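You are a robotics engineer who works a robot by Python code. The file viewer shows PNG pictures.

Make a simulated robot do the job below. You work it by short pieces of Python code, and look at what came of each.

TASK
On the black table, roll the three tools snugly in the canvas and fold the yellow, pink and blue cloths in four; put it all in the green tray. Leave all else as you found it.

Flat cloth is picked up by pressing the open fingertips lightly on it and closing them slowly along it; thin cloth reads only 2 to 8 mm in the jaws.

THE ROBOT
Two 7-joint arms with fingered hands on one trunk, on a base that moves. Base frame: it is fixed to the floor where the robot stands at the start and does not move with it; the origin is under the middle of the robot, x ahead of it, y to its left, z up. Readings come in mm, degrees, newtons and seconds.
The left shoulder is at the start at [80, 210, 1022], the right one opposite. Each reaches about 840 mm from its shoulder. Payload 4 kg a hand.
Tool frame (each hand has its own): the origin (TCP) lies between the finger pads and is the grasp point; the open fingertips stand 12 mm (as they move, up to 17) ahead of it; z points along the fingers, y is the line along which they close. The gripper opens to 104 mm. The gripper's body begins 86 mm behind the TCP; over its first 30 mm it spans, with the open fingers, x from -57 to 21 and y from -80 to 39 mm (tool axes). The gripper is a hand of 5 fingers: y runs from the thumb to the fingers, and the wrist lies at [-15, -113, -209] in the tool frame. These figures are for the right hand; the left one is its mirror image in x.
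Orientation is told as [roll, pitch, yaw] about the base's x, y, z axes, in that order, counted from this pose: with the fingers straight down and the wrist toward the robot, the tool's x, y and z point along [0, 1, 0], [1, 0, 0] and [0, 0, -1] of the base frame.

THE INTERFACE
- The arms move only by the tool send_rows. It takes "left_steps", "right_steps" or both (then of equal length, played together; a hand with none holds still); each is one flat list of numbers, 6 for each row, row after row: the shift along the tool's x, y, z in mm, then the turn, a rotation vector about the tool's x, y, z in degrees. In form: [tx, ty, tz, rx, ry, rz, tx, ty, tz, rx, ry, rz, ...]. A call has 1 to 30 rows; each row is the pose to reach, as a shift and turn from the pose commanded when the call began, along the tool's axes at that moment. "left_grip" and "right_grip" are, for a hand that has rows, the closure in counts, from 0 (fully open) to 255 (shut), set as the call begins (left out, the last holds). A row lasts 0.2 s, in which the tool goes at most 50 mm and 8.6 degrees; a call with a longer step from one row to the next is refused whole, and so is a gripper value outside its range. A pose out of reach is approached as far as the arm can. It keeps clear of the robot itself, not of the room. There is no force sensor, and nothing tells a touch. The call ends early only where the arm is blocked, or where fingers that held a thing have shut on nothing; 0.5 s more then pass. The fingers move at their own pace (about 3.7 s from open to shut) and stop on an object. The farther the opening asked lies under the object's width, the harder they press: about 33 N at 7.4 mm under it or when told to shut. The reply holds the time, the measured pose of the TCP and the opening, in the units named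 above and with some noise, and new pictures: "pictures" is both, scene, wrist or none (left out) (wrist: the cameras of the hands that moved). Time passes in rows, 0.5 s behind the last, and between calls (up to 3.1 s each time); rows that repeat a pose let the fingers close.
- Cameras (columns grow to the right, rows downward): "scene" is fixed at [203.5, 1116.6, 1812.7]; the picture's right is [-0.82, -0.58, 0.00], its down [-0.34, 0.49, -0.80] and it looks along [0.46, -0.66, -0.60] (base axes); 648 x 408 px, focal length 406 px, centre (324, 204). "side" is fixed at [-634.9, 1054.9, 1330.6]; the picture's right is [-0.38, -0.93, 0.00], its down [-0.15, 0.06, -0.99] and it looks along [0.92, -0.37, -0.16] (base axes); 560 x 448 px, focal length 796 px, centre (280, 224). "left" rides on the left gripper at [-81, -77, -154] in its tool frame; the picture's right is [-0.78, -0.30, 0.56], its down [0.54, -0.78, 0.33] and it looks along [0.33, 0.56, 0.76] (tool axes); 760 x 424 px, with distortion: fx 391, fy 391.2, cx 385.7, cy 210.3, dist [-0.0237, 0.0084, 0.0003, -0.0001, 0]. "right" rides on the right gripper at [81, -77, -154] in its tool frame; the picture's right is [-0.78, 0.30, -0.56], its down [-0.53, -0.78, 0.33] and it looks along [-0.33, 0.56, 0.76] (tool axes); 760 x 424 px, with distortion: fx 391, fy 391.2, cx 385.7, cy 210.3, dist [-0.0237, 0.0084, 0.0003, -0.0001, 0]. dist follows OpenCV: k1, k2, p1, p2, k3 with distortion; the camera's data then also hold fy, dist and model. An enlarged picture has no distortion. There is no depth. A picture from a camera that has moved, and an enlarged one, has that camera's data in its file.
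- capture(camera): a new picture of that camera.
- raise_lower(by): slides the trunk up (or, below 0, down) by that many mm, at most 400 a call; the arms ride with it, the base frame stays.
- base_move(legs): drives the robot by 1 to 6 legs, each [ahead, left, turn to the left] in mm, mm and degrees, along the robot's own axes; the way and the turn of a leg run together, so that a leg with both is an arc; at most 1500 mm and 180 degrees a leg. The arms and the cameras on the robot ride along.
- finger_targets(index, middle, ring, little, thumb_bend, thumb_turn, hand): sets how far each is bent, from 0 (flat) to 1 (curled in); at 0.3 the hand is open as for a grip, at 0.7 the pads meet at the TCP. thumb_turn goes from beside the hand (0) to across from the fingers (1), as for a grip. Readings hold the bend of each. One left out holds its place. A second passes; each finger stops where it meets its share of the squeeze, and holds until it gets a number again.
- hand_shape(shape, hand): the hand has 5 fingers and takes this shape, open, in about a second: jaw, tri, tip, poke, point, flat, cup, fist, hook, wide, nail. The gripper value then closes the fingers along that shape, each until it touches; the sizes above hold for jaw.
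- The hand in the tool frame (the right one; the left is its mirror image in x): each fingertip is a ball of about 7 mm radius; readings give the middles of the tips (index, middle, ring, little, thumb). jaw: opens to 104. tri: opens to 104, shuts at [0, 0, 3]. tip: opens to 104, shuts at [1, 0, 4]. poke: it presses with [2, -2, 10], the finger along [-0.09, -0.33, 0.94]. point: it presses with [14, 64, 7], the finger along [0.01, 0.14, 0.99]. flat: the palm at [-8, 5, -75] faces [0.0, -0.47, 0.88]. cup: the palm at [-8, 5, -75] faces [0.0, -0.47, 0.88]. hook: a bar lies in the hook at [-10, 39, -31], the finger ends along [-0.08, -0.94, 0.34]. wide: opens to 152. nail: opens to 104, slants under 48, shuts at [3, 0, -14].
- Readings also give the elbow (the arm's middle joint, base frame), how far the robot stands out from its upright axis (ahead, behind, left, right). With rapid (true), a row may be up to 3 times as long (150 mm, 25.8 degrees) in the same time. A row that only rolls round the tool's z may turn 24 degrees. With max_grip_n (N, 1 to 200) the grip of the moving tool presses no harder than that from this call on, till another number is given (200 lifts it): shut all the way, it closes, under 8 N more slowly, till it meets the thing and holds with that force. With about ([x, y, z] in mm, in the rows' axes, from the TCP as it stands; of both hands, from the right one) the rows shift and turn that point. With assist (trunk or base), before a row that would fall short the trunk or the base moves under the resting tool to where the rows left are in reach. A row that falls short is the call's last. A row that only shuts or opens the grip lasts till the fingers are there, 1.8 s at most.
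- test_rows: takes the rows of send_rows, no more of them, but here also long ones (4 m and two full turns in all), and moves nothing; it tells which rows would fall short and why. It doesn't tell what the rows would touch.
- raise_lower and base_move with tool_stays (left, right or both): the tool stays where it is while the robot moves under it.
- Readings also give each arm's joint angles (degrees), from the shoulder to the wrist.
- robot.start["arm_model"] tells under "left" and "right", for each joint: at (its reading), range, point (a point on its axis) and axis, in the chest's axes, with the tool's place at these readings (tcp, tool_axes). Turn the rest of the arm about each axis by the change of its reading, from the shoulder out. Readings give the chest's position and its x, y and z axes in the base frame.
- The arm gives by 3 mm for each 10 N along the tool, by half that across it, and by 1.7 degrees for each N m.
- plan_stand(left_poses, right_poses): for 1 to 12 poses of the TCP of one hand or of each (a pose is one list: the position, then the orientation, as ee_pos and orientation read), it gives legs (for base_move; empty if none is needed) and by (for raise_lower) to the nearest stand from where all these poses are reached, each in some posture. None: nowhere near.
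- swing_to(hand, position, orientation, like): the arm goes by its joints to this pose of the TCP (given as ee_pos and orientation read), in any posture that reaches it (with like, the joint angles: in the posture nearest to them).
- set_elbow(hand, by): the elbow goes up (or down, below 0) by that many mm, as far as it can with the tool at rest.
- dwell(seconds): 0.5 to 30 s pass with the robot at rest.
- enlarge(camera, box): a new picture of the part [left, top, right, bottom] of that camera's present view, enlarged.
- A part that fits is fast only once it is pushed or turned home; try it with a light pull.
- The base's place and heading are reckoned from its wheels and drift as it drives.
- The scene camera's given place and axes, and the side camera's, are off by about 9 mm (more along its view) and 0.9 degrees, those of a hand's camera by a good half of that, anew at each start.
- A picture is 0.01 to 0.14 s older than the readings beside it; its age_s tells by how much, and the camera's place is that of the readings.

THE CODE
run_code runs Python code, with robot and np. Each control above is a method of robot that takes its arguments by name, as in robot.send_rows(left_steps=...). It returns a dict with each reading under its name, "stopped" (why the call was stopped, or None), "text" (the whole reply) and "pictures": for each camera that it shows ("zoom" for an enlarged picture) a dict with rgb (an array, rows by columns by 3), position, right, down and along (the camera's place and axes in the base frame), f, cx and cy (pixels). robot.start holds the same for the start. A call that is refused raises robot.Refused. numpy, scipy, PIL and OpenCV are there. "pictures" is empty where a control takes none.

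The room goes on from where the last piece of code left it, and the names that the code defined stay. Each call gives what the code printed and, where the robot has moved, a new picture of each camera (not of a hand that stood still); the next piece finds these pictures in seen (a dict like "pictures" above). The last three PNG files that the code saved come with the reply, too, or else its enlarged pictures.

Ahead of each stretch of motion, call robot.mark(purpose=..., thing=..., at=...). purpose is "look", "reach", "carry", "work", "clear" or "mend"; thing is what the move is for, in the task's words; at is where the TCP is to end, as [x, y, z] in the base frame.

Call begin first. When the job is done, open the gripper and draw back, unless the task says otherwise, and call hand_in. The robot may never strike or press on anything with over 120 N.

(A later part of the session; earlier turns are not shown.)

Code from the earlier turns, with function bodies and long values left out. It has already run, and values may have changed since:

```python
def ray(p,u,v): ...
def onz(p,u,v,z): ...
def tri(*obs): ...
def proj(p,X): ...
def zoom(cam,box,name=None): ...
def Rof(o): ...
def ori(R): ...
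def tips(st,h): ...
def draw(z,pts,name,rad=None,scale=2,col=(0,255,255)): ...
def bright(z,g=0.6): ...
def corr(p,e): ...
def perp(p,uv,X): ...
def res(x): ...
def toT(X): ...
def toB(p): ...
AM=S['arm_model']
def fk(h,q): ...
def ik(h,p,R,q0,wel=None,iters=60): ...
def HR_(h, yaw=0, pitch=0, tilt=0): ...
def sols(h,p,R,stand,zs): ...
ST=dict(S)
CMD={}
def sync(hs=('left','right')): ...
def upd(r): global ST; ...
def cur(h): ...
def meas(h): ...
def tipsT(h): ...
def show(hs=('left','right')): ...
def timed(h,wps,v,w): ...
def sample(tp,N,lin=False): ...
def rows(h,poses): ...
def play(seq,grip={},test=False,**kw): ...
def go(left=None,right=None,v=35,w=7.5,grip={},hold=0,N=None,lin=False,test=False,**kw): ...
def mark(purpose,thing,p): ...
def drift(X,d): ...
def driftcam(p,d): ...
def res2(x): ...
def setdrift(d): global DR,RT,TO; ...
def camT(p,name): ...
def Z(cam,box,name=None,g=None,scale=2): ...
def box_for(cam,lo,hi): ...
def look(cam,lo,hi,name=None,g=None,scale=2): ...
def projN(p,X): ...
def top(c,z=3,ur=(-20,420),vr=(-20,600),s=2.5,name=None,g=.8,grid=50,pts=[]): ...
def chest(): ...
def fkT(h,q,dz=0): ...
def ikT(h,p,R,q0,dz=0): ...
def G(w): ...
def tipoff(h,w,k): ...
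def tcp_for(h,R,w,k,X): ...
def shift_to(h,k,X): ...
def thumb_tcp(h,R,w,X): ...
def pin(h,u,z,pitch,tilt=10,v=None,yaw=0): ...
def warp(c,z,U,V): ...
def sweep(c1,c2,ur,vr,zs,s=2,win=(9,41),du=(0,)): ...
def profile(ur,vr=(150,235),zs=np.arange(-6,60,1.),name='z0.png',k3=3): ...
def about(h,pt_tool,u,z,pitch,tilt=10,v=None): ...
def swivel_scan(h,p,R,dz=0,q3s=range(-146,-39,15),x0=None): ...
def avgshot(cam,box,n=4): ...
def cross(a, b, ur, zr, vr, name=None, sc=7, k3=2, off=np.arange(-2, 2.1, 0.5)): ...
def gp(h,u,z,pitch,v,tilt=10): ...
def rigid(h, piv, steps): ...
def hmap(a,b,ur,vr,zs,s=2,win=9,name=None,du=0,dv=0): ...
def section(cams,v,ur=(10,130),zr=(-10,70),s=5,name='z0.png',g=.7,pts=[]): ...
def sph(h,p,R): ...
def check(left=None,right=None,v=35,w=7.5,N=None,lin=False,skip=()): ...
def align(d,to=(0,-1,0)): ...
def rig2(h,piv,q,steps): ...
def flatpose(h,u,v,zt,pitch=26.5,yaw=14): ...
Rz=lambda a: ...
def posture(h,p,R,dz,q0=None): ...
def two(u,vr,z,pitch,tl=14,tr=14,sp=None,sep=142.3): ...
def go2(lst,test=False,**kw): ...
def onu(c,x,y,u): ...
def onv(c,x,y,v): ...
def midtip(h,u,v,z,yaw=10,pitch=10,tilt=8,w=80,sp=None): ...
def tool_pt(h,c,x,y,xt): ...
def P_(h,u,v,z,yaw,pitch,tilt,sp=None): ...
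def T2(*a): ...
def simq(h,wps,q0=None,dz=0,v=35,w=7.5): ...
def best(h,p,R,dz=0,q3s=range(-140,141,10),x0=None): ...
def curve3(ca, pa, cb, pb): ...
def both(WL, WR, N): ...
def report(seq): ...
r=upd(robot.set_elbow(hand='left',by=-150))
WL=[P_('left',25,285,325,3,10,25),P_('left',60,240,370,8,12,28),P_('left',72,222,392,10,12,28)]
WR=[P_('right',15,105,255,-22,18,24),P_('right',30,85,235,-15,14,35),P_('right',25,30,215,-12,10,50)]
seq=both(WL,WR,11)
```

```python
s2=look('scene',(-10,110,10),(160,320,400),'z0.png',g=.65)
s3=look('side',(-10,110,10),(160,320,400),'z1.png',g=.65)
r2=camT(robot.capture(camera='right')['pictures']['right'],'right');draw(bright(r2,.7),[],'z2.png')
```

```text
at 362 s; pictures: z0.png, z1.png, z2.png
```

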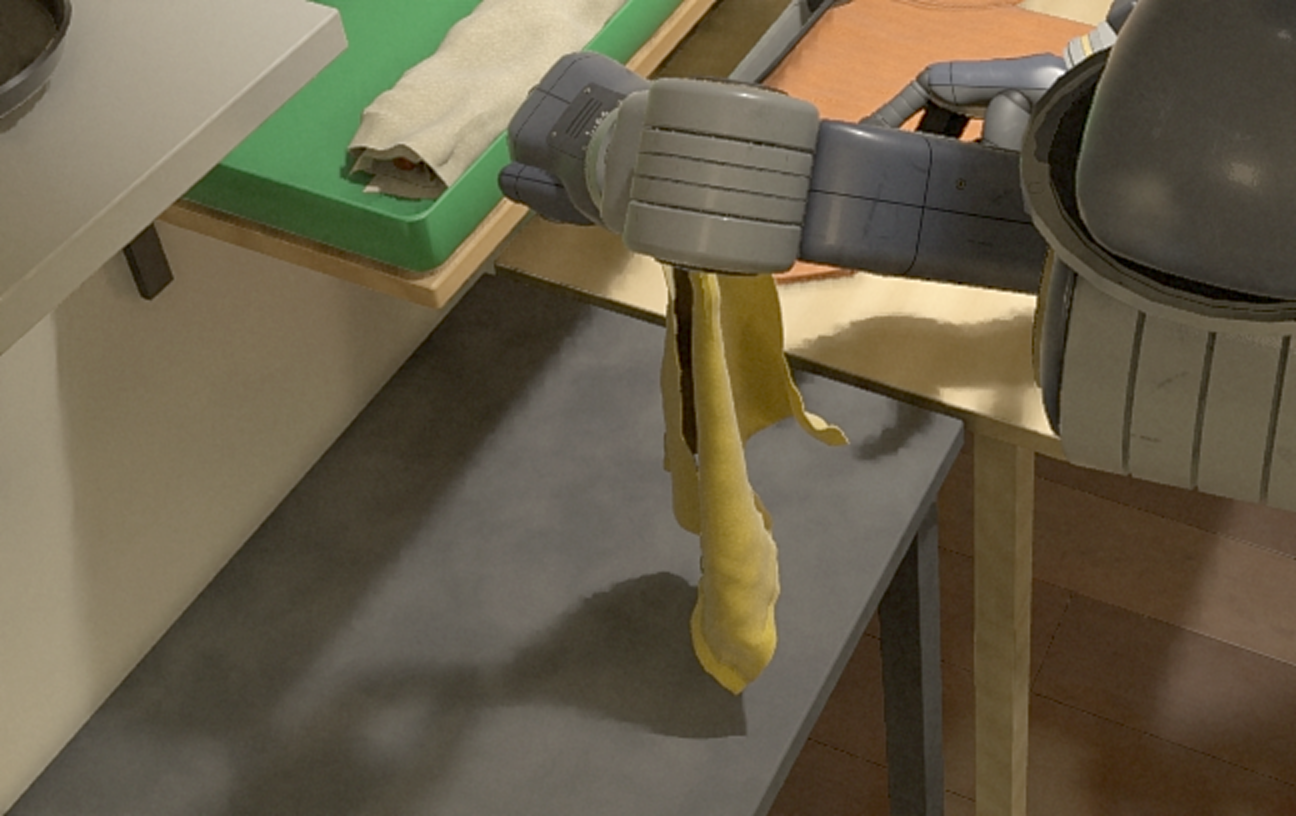

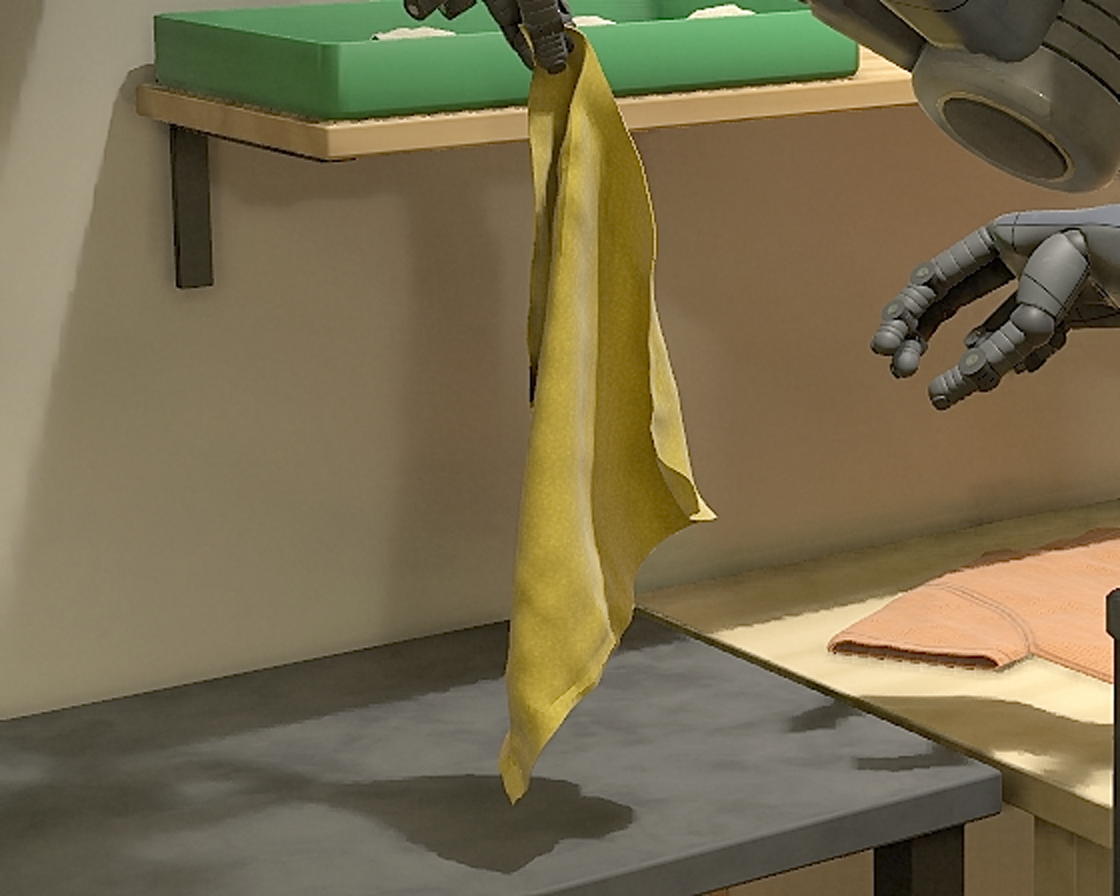

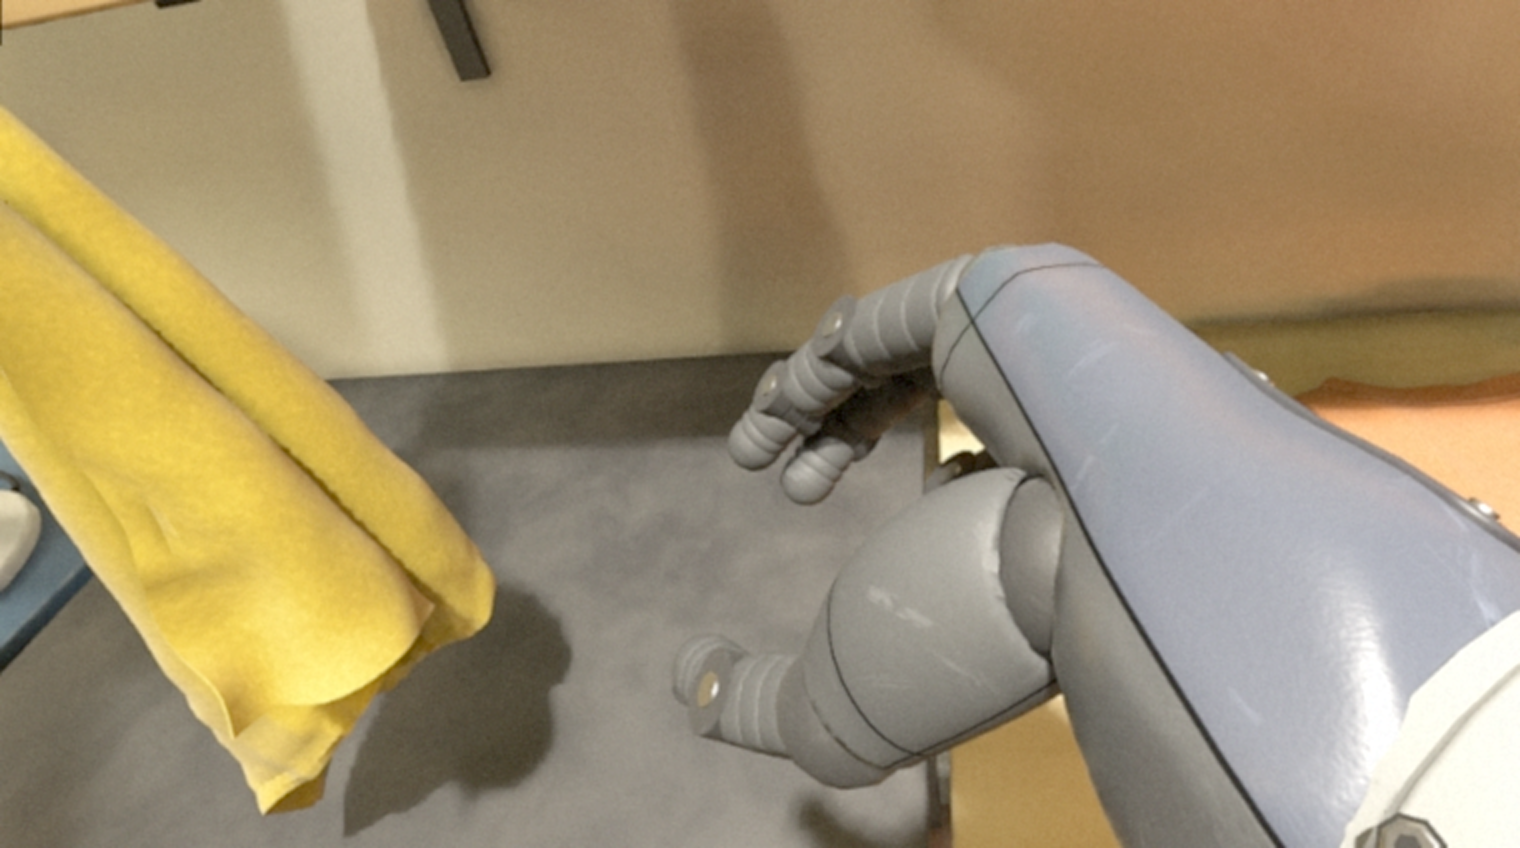

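```python
import inspect
show(['left','right'])
```

```text
left t 359.4 pos [ 71.8 221.2 392.9] err [-0.2 -0.8  0.9] rot err [0.1 0.2 0.2] open 0.0 elbow [-260.  181.  412.] q [ 96. -51. -91. 128.  -5. -92. -28.]
right t 359.4 pos [ 27.   29.6 215.5] err [ 2.  -0.4  0.5] rot err [-0.1  0.   0.1] open 42.0 elbow [-371. -245.  453.] q [-68. -57.  36. 107.  21.   6.  68.]
at 362 s; pictures: none, as the robot has not moved
```

```python
s2=look('scene',(-40,80,20),(160,330,420),'z0.png')
s3=look('side',(-40,80,20),(160,330,420),'z1.png')
r2=Z('right',[0,0,760,424],'z2.png')
```

```text
at 365 s; pictures: z0.png, z1.png, z2.png
```

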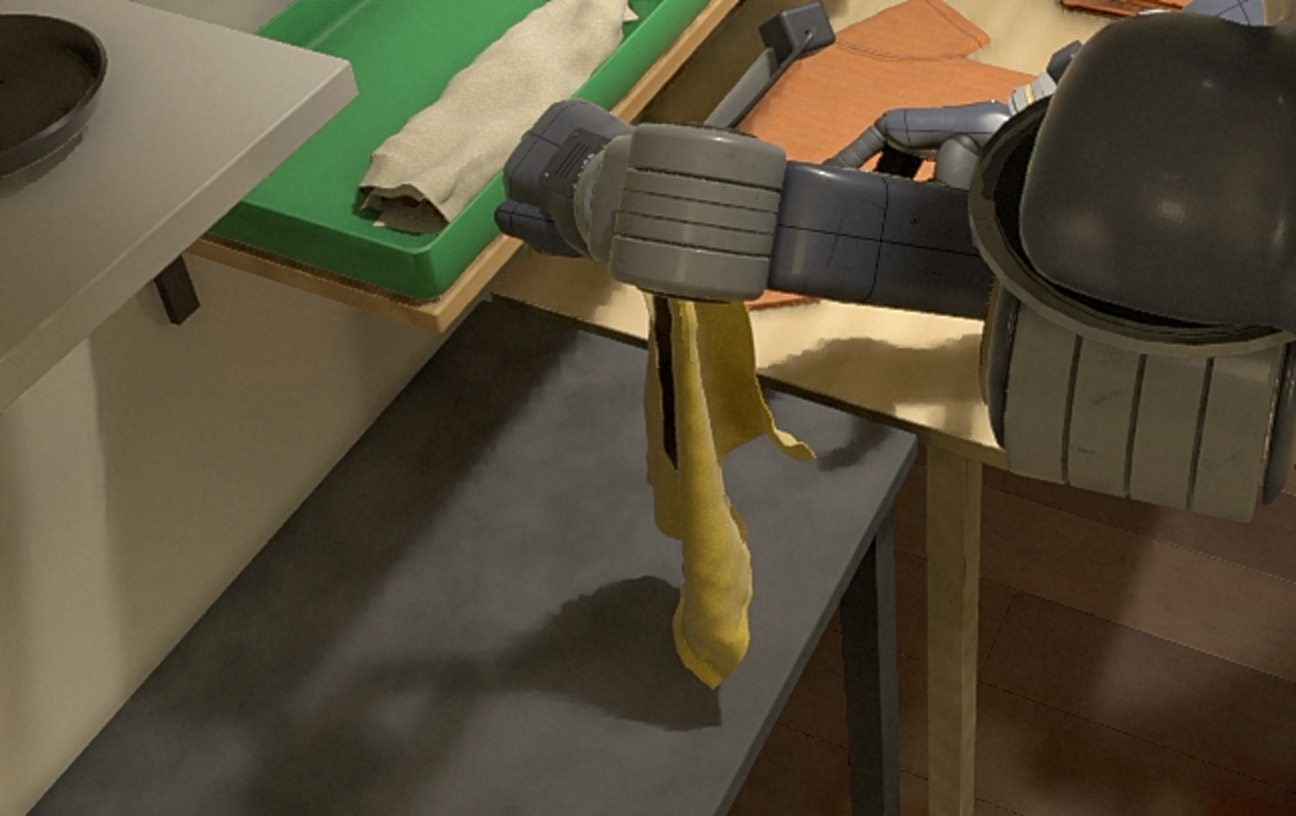

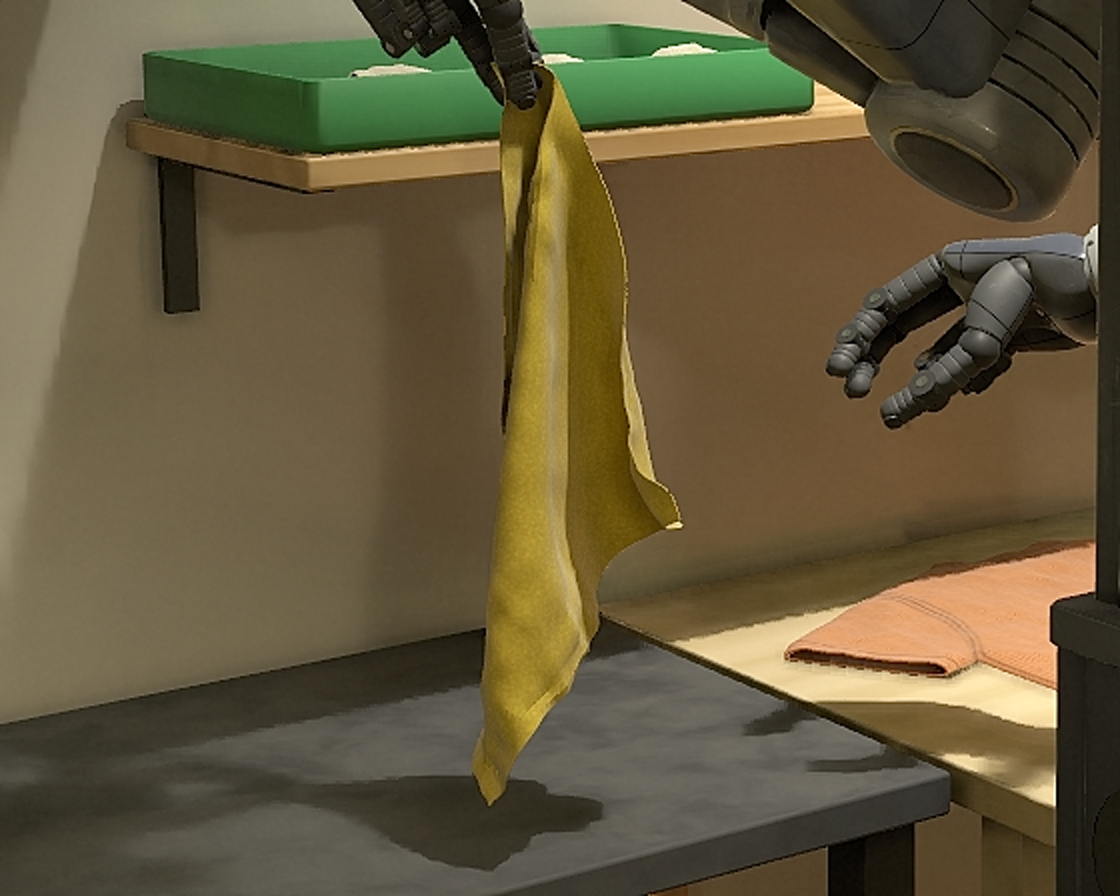

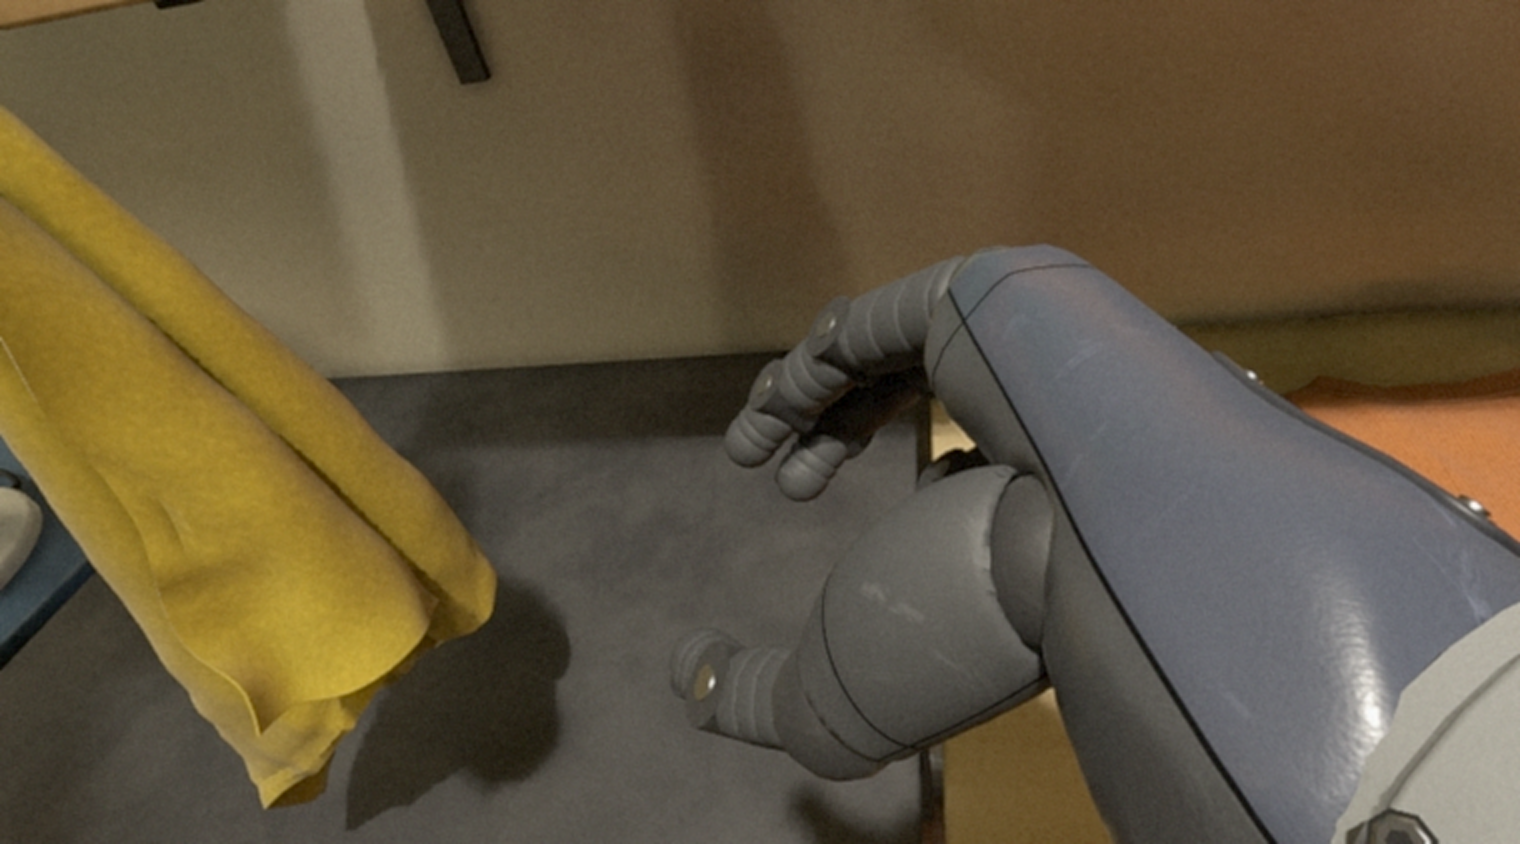

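```python
A,e=T2((s2,815,457),(s3,682,524),(r2,260,738));print(A,e)
print(T2((s2,815,457),(s3,682,524)))
lo=A-np.array([25,40,40]);hi=A+np.array([70,50,80])
a2=look('scene',lo,hi,'z0.png',0.8)
a3=look('side',lo,hi,'z1.png',0.8)
ar=Z('right',[30,260,250,424],'z2.png',0.8)
```

```text
[ -6.6 178.4 171.7] [1.4, 2.1, 1.5]
(array([ -4. , 175.4, 168.8]), [0.2, 0.2])
at 365 s; pictures: z0.png, z1.png, z2.png
```

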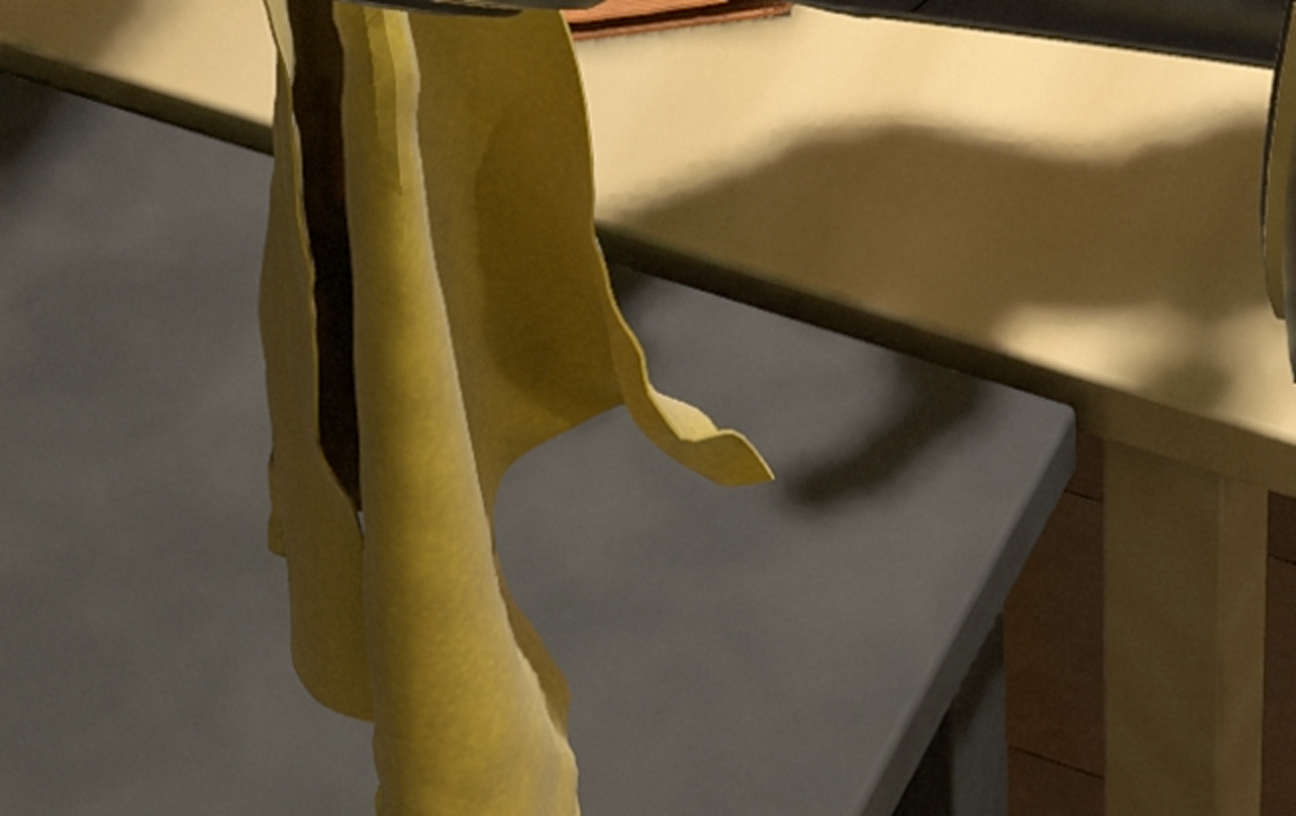

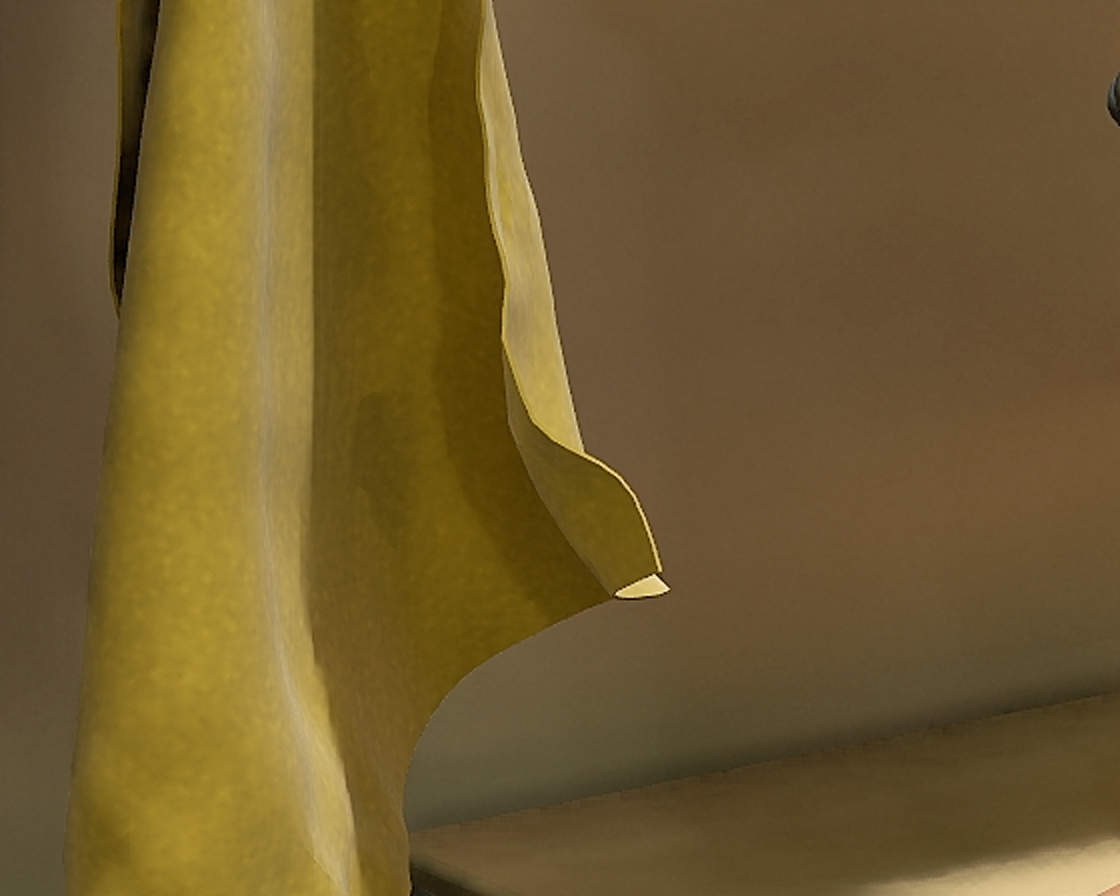

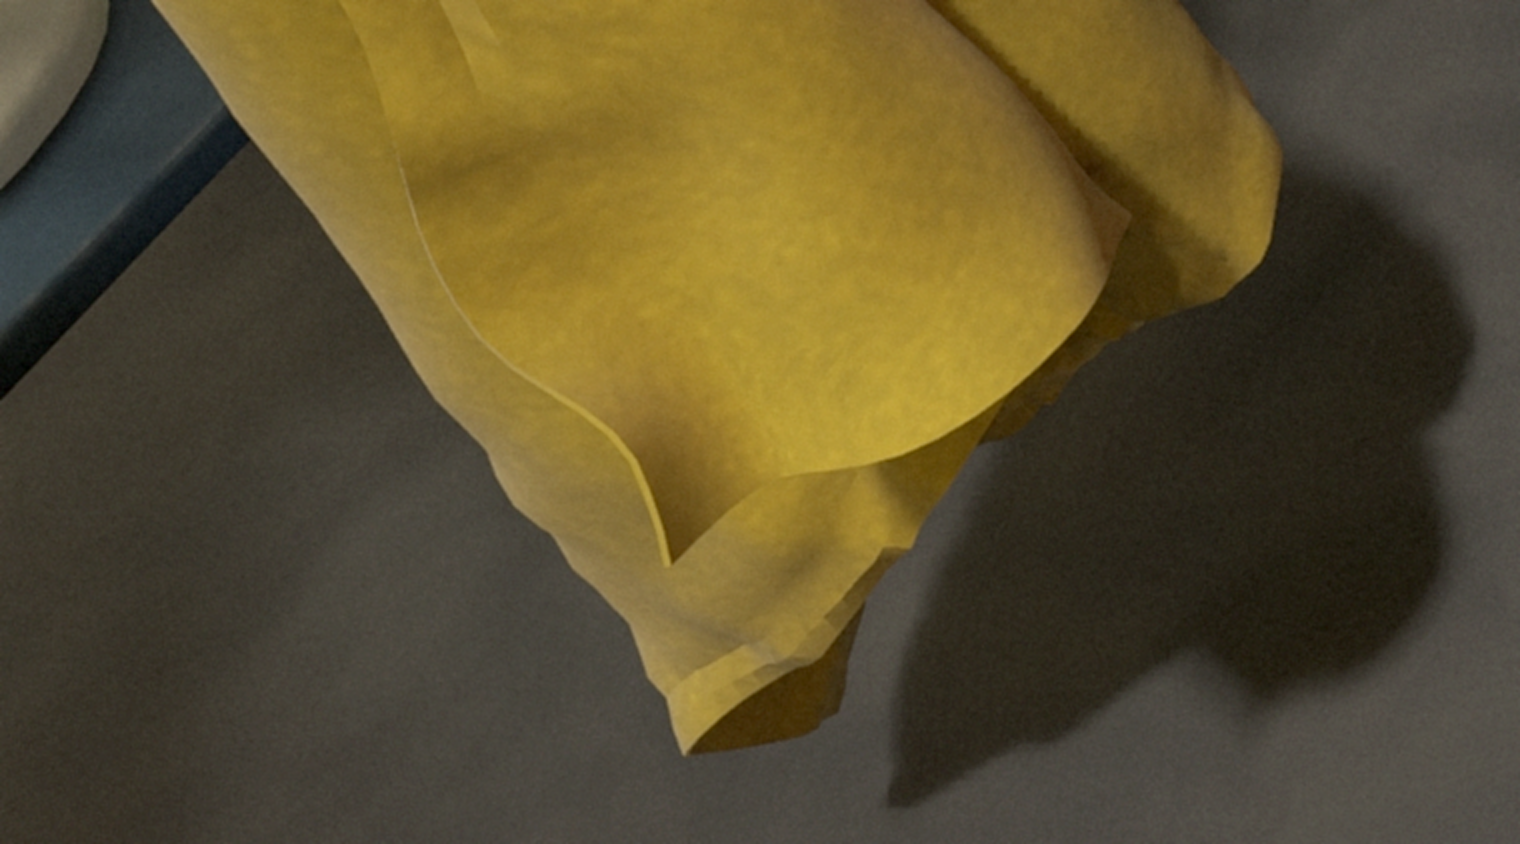

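```python
print('A',T2((a2,775,479),(a3,661,572),(ar,670,565)),T2((a2,775,479),(ar,670,565)),T2((a3,661,572),(ar,670,565)),T2((a2,775,479),(a3,661,572)))
up_r=[(340,0),(375,70),(402,170),(425,250),(455,305),(500,358),(560,398),(612,432),(640,475),(670,565)]
up_3=[(485,0),(478,80),(490,200),(505,290),(503,340),(530,420),(583,455),(625,485),(650,530),(661,572)]
up_2=[(565,10),(585,110),(596,235),(612,300),(640,350),(655,390),(700,410),(720,430),(740,433),(775,479)]
for x in curve3(ar,up_r,a3,up_3): print(x)
print()
for x in curve3(a2,up_2,a3,up_3): print(x)
print('low')
lo_r=[(670,565),(720,515),(775,478),(860,466),(940,440),(1010,395),(1080,325),(1115,265)]
lo_2=[(775,479),(725,487),(680,462),(640,430),(625,405),(560,435),(510,465),(495,510)]
lo_3=[(661,572),(615,595),(669,590),(615,597),(550,627),(470,672),(420,735),(405,800)]
for x in curve3(ar,lo_r,a2,lo_2): print(x)
print(T2((ar,775,478),(a3,615,595),(a2,725,487)))
print(T2((ar,940,440),(a3,669,590)))
print(T2((ar,1010,395),(a3,669,590)))
```

```text
A (array([ -6.7, 179. , 172.6]), [0.2, 1.0, 1.1]) (array([ -6.6, 179.3, 173.4]), [0.5, 0.5]) (array([ -6.6, 179.1, 172.5]), [1.1, 1.1]) (array([ -6.4, 178.1, 171.5]), [0.0, 0.0])
[21.0, 193.5, 238.2, 0.2]
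[18.6, 194.2, 229.6, 0.1]
[13.6, 195.2, 219.1, 0.1]
[10.3, 197.4, 209.6, 0.0]
[7.7, 196.5, 203.3, 0.1]
[5.6, 194.3, 196.3, 0.1]
[3.6, 188.2, 191.6, 0.1]
[2.0, 183.1, 187.4, 0.0]
[-0.8, 180.2, 183.5, 0.0]
[-6.4, 178.8, 174.1, 0.1]

[54.5, 161.2, 261.3, 11.0]
[35.8, 179.1, 262.9, 4.8]
[23.0, 193.6, 250.8, 0.0]
[20.7, 193.3, 232.0, 0.1]
[13.7, 195.8, 222.4, 0.0]
[9.9, 197.5, 213.6, 0.0]
[-6.1, 207.8, 225.5, 0.0]
[-12.6, 211.7, 226.5, 0.0]
[-20.2, 217.6, 235.3, 0.0]
[-30.3, 222.9, 231.8, 0.0]
low
[-6.0, 179.8, 173.1, 0.1]
[1.8, 181.3, 169.4, 0.1]
[7.8, 179.8, 166.7, 0.1]
[12.8, 174.9, 160.8, 0.1]
[19.3, 170.3, 155.9, 0.0]
[27.2, 166.1, 153.4, 0.0]
[37.3, 161.0, 153.8, 0.0]
[50.0, 165.0, 148.7, 0.0]
(array([  6.3, 179.4, 165.8]), [1.9, 0.7, 1.3])
(array([ 15.1, 163.4, 162.4]), [0.9, 0.9])
(array([ 22.3, 158.8, 160.3]), [1.0, 1.0])
at 365 s; pictures: none, as the robot has not moved
```

```python
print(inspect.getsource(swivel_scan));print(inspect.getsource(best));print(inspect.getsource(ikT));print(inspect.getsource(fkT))
print(np.array(AM['left']['range']).round(0).tolist());print(np.array(AM['right']['range']).round(0).tolist())
p,R=cur('left')
print(fkT('left',np.array(ST['left_joint angles'],float),0)[2].round(0))
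swivel_scan('left',p,R,q3s=range(-120,41,15),x0=np.array(ST['left_joint angles'],float))
```

```text
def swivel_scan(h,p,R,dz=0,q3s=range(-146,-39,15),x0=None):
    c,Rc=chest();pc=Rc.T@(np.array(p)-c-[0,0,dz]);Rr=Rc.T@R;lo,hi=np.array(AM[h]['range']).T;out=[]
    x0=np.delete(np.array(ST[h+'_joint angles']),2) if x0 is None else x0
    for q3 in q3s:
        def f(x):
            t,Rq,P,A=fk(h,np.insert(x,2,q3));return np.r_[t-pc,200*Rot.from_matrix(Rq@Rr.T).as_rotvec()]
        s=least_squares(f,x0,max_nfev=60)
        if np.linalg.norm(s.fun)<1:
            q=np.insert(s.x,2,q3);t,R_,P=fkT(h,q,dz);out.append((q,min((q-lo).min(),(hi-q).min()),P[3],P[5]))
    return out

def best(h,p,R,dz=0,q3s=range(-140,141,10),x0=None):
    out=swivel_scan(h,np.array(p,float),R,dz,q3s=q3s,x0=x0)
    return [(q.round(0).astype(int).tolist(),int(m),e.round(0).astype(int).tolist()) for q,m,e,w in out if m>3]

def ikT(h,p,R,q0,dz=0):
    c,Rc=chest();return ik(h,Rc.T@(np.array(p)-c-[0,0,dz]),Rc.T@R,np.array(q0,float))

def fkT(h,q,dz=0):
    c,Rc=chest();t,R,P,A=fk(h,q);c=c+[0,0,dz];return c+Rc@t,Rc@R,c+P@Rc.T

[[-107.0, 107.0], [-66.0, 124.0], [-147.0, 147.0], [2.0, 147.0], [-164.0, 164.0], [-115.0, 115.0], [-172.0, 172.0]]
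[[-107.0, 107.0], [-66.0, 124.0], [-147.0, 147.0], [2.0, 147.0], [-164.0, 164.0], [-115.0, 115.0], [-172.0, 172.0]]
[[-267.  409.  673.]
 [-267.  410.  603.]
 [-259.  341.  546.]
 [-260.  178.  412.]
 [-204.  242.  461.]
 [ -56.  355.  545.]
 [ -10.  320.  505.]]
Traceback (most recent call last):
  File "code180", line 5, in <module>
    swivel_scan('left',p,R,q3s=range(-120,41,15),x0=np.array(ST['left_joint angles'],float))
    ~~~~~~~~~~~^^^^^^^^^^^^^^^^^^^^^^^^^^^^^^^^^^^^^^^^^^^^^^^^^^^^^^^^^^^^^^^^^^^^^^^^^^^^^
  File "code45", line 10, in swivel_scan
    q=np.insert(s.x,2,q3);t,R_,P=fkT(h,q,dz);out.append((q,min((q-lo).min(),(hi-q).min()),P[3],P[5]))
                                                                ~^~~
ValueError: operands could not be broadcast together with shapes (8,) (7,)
at 365 s; pictures: none, as the robot has not moved
```

```python
p,R=cur('left')
for x in best('left',p,R,q3s=range(-120,61,12)): print(x)
print('nat')
for x in best('left',p,R,q3s=range(-120,61,12),x0=np.array([-8,9,129,18,-83,23.])): print(x)
for pos,ypt in [((72,300,392),(-25,12,28)),((90,330,400),(-30,20,20))]:
    print(pos,ypt)
    for x in best('left',pos,HR_('left',*ypt),q3s=range(-120,61,15)): print(x)
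```

```text
([103, -27, -108, 128, 8, -91, -4], 3, [-255, 280, 332])
([98, -41, -96, 128, 0, -92, -19], 9, [-259, 213, 376])
([30, 15, -48, 128, 23, -82, 28], 18, [-218, 456, 310])
([19, 13, -36, 128, 22, -83, 25], 18, [-223, 438, 307])
([8, 11, -24, 128, 21, -84, 23], 18, [-227, 425, 305])
([-3, 11, -12, 128, 20, -85, 21], 18, [-230, 413, 304])
([-14, 10, 0, 128, 19, -85, 19], 18, [-233, 402, 304])
nat
([40, 111, -120, 128, 11, -37, 140], 13, [-66, 601, 718])
([54, 66, -96, 128, 31, -56, 78], 18, [-123, 644, 481])
([40, 19, -60, 128, 25, -80, 33], 18, [-210, 481, 316])
([30, 15, -48, 128, 23, -82, 28], 18, [-218, 456, 310])
([19, 13, -36, 128, 22, -83, 25], 18, [-223, 438, 307])
([8, 11, -24, 128, 21, -84, 23], 18, [-227, 425, 305])
([-3, 11, -12, 128, 20, -85, 21], 18, [-230, 413, 304])
([-14, 10, 0, 128, 19, -85, 19], 18, [-233, 402, 304])
([-26, 11, 12, 128, 18, -86, 17], 18, [-235, 391, 304])
([-37, 11, 24, 128, 17, -87, 15], 18, [-238, 380, 305])
([-48, 13, 36, 128, 16, -88, 12], 18, [-241, 366, 307])
([-58, 15, 48, 128, 15, -88, 9], 18, [-244, 348, 309])
([-68, 19, 60, 128, 12, -90, 4], 18, [-249, 322, 316])
(72, 300, 392) (-25, 12, 28)
([97, -4, -120, 137, -19, -85, 45], 10, [-282, 395, 303])
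([83, -8, -105, 137, -21, -83, 41], 10, [-290, 377, 305])
([75, -26, -90, 137, -25, -76, 24], 10, [-319, 289, 332])
([5, 3, -30, 137, -18, -86, 50], 10, [-271, 420, 302])
([-10, 2, -15, 137, -18, -86, 49], 10, [-273, 417, 302])
([-25, 2, 0, 137, -18, -86, 48], 10, [-274, 414, 302])
(90, 330, 400) (-30, 20, 20)
([93, -10, -120, 134, -37, -82, 41], 13, [-281, 370, 305])
([81, -16, -105, 134, -39, -78, 35], 13, [-297, 336, 313])
([75, -38, -90, 134, -43, -63, 18], 13, [-332, 238, 365])
([-1, 6, -30, 134, -33, -88, 50], 13, [-254, 420, 303])
([-15, 5, -15, 134, -34, -88, 48], 13, [-258, 414, 302])
([-30, 5, 0, 134, -34, -87, 47], 13, [-261, 408, 302])
([-44, 5, 15, 134, 145, 86, -134], 13, [-264, 401, 302])
at 365 s; pictures: none, as the robot has not moved
```

```python
q0=np.array(ST['left_joint angles'],float)
for pos,ypt in [((85,285,392),(-25,12,28)),((85,270,392),(-25,15,28))]:
    print(pos,ypt)
    L=best('left',pos,HR_('left',*ypt),q3s=range(-110,-49,6),x0=np.array([60,25,134,-15,-80,60.]))
    for x in L: print(x)
print('right')
for ypt in [(-45,20,60),(-35,20,60),(-55,20,55)]:
    print(ypt)
    for x in best('right',(55,205,180),HR_('right',*ypt),q3s=range(-30,91,15)): print(x)
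```

```text
(85, 285, 392) (-25, 12, 28)
([88, -15, -110, 133, -25, -81, 37], 13, [-287, 341, 311])
([83, -19, -104, 133, -26, -79, 33], 13, [-296, 320, 317])
([45, 61, -98, 133, 8, -93, 109], 13, [-96, 613, 462])
([47, 45, -92, 133, 0, -94, 93], 13, [-137, 581, 392])
([47, 32, -86, 133, -7, -94, 80], 13, [-174, 539, 348])
([44, 23, -80, 133, -11, -92, 71], 13, [-200, 505, 326])
([40, 17, -74, 133, -14, -91, 65], 13, [-216, 480, 315])
([36, 14, -68, 133, -15, -90, 62], 13, [-226, 464, 310])
([31, 11, -62, 133, -16, -89, 59], 13, [-233, 452, 307])
([26, 10, -56, 133, -17, -89, 57], 13, [-238, 443, 305])
([20, 9, -50, 133, -18, -88, 56], 13, [-242, 436, 304])
(85, 270, 392) (-25, 15, 28)
([81, -12, -110, 132, -30, -78, 44], 14, [-293, 360, 308])
([77, -15, -104, 132, -31, -77, 41], 14, [-302, 343, 312])
([41, 56, -98, 132, 0, -97, 107], 14, [-92, 590, 438])
([43, 40, -92, 132, -9, -96, 90], 14, [-141, 556, 372])
([42, 27, -86, 132, -16, -93, 78], 14, [-182, 516, 335])
([40, 19, -80, 132, -19, -90, 70], 14, [-209, 485, 318])
([36, 14, -74, 132, -22, -89, 65], 14, [-225, 465, 310])
([31, 11, -68, 132, -23, -88, 62], 14, [-234, 452, 307])
([26, 9, -62, 132, -24, -87, 60], 14, [-241, 443, 305])
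([20, 8, -56, 132, -24, -86, 59], 14, [-246, 436, 304])
([15, 7, -50, 132, -25, -86, 58], 14, [-249, 431, 303])
right
(-45, 20, 60)
([72, -58, -30, 83, -67, 45, 69], 8, [-358, 236, 457])
([-42, -14, -15, 83, 85, 58, -16], 51, [-327, -76, 315])
([-64, -13, 0, 83, 91, 63, -16], 43, [-302, -90, 314])
([-85, -14, 15, 83, 96, 68, -16], 22, [-275, -101, 315])
(-35, 20, 60)
([1, -25, -30, 86, 46, 27, 4], 41, [-405, -17, 337])
([-29, -20, -15, 86, 70, 37, -9], 46, [-365, -74, 326])
([-55, -19, 0, 86, 81, 45, -12], 47, [-329, -104, 324])
([-80, -20, 15, 86, 91, 54, -13], 26, [-287, -127, 326])
(-55, 20, 55)
([-68, -6, 0, 80, 100, 79, -24], 36, [-280, -55, 305])
([-86, -6, 15, 80, 102, 80, -24], 21, [-271, -59, 305])
([-103, -7, 30, 80, -75, -82, 157], 3, [-260, -62, 305])
at 365 s; pictures: none, as the robot has not moved
```

```python
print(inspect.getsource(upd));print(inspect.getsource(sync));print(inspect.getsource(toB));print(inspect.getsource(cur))
for qt in ([44,23,-80,133,-11,-92,71],[47,32,-86,133,-7,-94,80],[20,9,-50,133,-18,-88,56]):
    print(qt)
    for s in np.linspace(0,1,9):
        t,R_,P=fkT('left',q0+(np.array(qt)-q0)*s);print(t.round(0),R_[:,2].round(2),R_[:,1].round(2),P[3].round(0))
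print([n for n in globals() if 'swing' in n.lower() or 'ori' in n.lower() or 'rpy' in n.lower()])
```

```text
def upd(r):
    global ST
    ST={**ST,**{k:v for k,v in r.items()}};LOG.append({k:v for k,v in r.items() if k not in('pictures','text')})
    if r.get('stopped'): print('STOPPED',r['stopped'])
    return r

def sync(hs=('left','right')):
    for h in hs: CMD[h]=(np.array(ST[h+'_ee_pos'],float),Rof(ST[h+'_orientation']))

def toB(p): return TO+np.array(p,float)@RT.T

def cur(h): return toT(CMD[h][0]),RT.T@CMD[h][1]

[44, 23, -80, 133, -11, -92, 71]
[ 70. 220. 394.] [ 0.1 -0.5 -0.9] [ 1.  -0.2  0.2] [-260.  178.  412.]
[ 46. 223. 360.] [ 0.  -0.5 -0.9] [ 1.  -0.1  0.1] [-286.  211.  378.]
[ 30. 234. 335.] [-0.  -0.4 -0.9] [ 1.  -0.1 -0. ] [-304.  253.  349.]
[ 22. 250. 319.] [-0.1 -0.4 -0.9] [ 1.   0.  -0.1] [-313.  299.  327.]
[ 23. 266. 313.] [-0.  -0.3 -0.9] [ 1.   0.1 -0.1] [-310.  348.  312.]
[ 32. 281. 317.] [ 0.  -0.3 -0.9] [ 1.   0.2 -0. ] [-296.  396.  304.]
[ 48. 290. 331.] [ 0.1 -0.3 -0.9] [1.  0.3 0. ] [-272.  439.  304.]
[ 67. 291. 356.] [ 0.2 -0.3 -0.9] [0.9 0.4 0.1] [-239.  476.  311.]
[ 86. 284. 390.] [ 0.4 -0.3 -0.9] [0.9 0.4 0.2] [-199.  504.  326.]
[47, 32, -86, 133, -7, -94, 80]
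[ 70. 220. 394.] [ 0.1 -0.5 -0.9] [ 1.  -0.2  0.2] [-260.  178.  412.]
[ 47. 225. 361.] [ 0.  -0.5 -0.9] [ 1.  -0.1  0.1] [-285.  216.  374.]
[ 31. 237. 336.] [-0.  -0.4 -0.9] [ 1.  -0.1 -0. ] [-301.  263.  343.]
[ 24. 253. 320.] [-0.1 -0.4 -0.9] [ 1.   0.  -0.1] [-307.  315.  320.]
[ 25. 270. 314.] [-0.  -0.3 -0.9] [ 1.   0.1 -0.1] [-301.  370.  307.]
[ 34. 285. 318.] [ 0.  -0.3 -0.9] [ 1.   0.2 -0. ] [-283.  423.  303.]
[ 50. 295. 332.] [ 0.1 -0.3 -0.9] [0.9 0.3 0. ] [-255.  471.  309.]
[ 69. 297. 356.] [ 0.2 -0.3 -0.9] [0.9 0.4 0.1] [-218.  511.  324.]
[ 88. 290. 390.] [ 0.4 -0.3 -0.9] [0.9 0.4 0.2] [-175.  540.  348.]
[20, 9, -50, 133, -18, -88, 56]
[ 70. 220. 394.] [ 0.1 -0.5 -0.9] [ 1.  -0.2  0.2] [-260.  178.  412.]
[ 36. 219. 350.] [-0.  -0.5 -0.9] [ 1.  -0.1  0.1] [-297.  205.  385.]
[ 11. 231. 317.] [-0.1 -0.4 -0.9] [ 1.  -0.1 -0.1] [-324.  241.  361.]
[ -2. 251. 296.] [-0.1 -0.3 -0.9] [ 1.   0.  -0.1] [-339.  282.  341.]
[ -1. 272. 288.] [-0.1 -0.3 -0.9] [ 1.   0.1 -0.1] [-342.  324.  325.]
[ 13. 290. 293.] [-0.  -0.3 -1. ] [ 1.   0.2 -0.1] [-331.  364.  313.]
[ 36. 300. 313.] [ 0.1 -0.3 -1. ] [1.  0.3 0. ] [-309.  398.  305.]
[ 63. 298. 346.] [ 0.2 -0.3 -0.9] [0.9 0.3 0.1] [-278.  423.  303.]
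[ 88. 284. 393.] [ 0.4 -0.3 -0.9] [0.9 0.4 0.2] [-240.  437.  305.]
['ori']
at 365 s; pictures: none, as the robot has not moved
```

```python
RA=HR_('right',-42,20,60)
pc=np.array([55.8,216.9,180])
pre=pc-85*RA[:,2]
print(pre)
WL=[P_('left',85,285,392,-25,12,28)]
WR=[(pre,RA)]
check(left=WL,right=WR,N=9)
go(left=WL,right=WR,N=9,test=True)
```

```text
[ -4.3 171.9 219.9]
rows 9 {}
every row is in reach
left fingertips at the last pose, as now bent (base frame): [[736.0, 695.0, 1194.0], [734.0, 711.0, 1185.0], [690.0, 736.0, 1238.0], [682.0, 746.0, 1235.0], [728.0, 701.0, 1188.0]]
right fingertips at the last pose, as now bent (base frame): [[701.0, 568.0, 1036.0], [702.0, 558.0, 1021.0], [639.0, 523.0, 1024.0], [635.0, 512.0, 1017.0], [654.0, 588.0, 1009.0]]
at 365 s; pictures: scene, side
```

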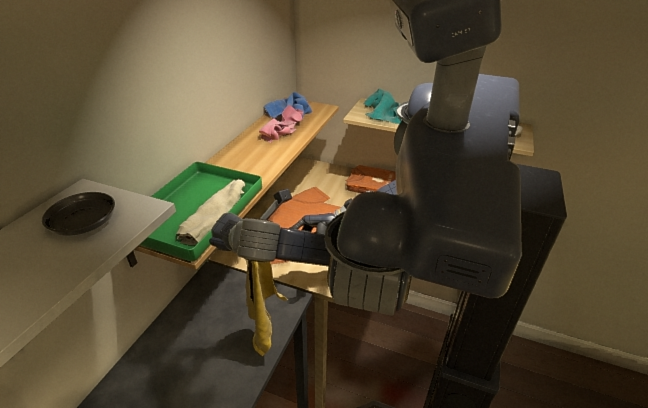

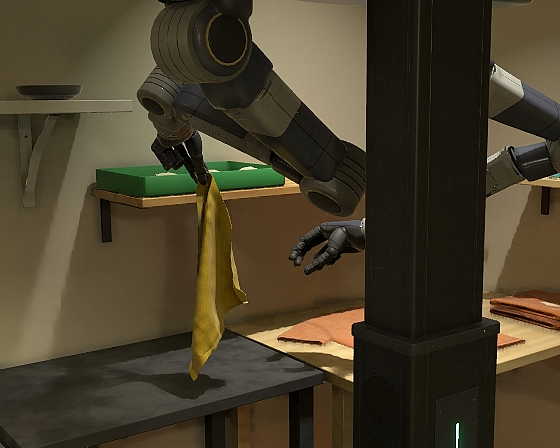

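```python
mark('reach','second corner of the yellow cloth',pc)
go(left=WL,right=WR,N=10,grip={'right':G(36)})
show()
```

```text
left t 368.1 pos [ 84.3 284.9 392.8] err [-0.7 -0.1  0.8] rot err [ 0.  -0.  -0.2] open 0.0 elbow [-333.  185.  418.] q [ 78. -52. -86. 134. -31. -63.   4.]
right t 368.1 pos [ -2.3 171.  221. ] err [ 2.  -0.9  1.1] rot err [-0.1 -0.1 -0. ] open 34.8 elbow [-487.   62.  414.] q [ 20. -48. -29.  99.   5.  26.  30.]
at 368 s; pictures: scene, right, left, side
```

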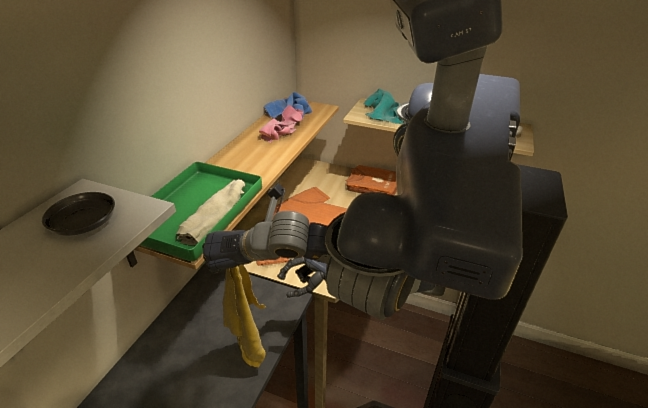

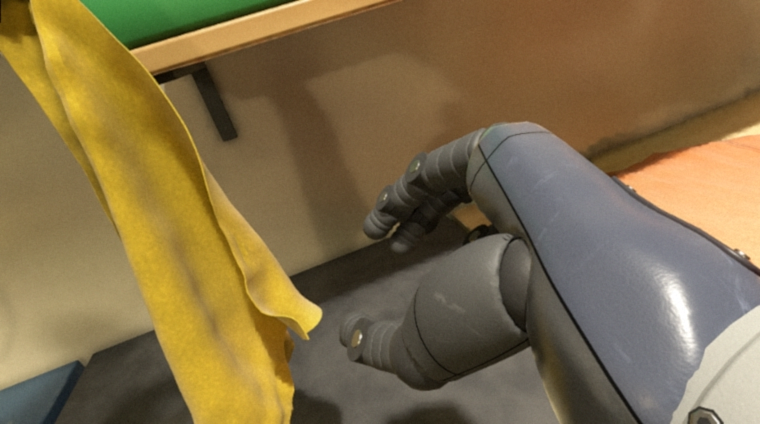

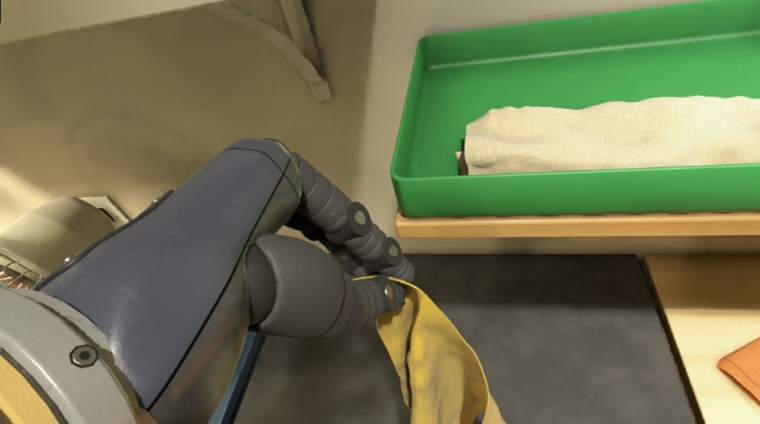

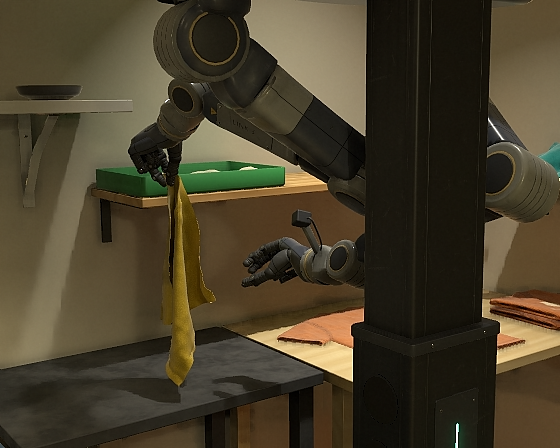

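```python
A=np.array([45,205,172.])
lo=A-np.array([45,50,40]);hi=A+np.array([60,60,80])
a2=look('scene',lo,hi,'z0.png',0.8)
a3=look('side',lo,hi,'z1.png',0.8)
ar=Z('right',[170,180,450,400],'z2.png',0.8)
```

```text
at 369 s; pictures: z0.png, z1.png, z2.png
```

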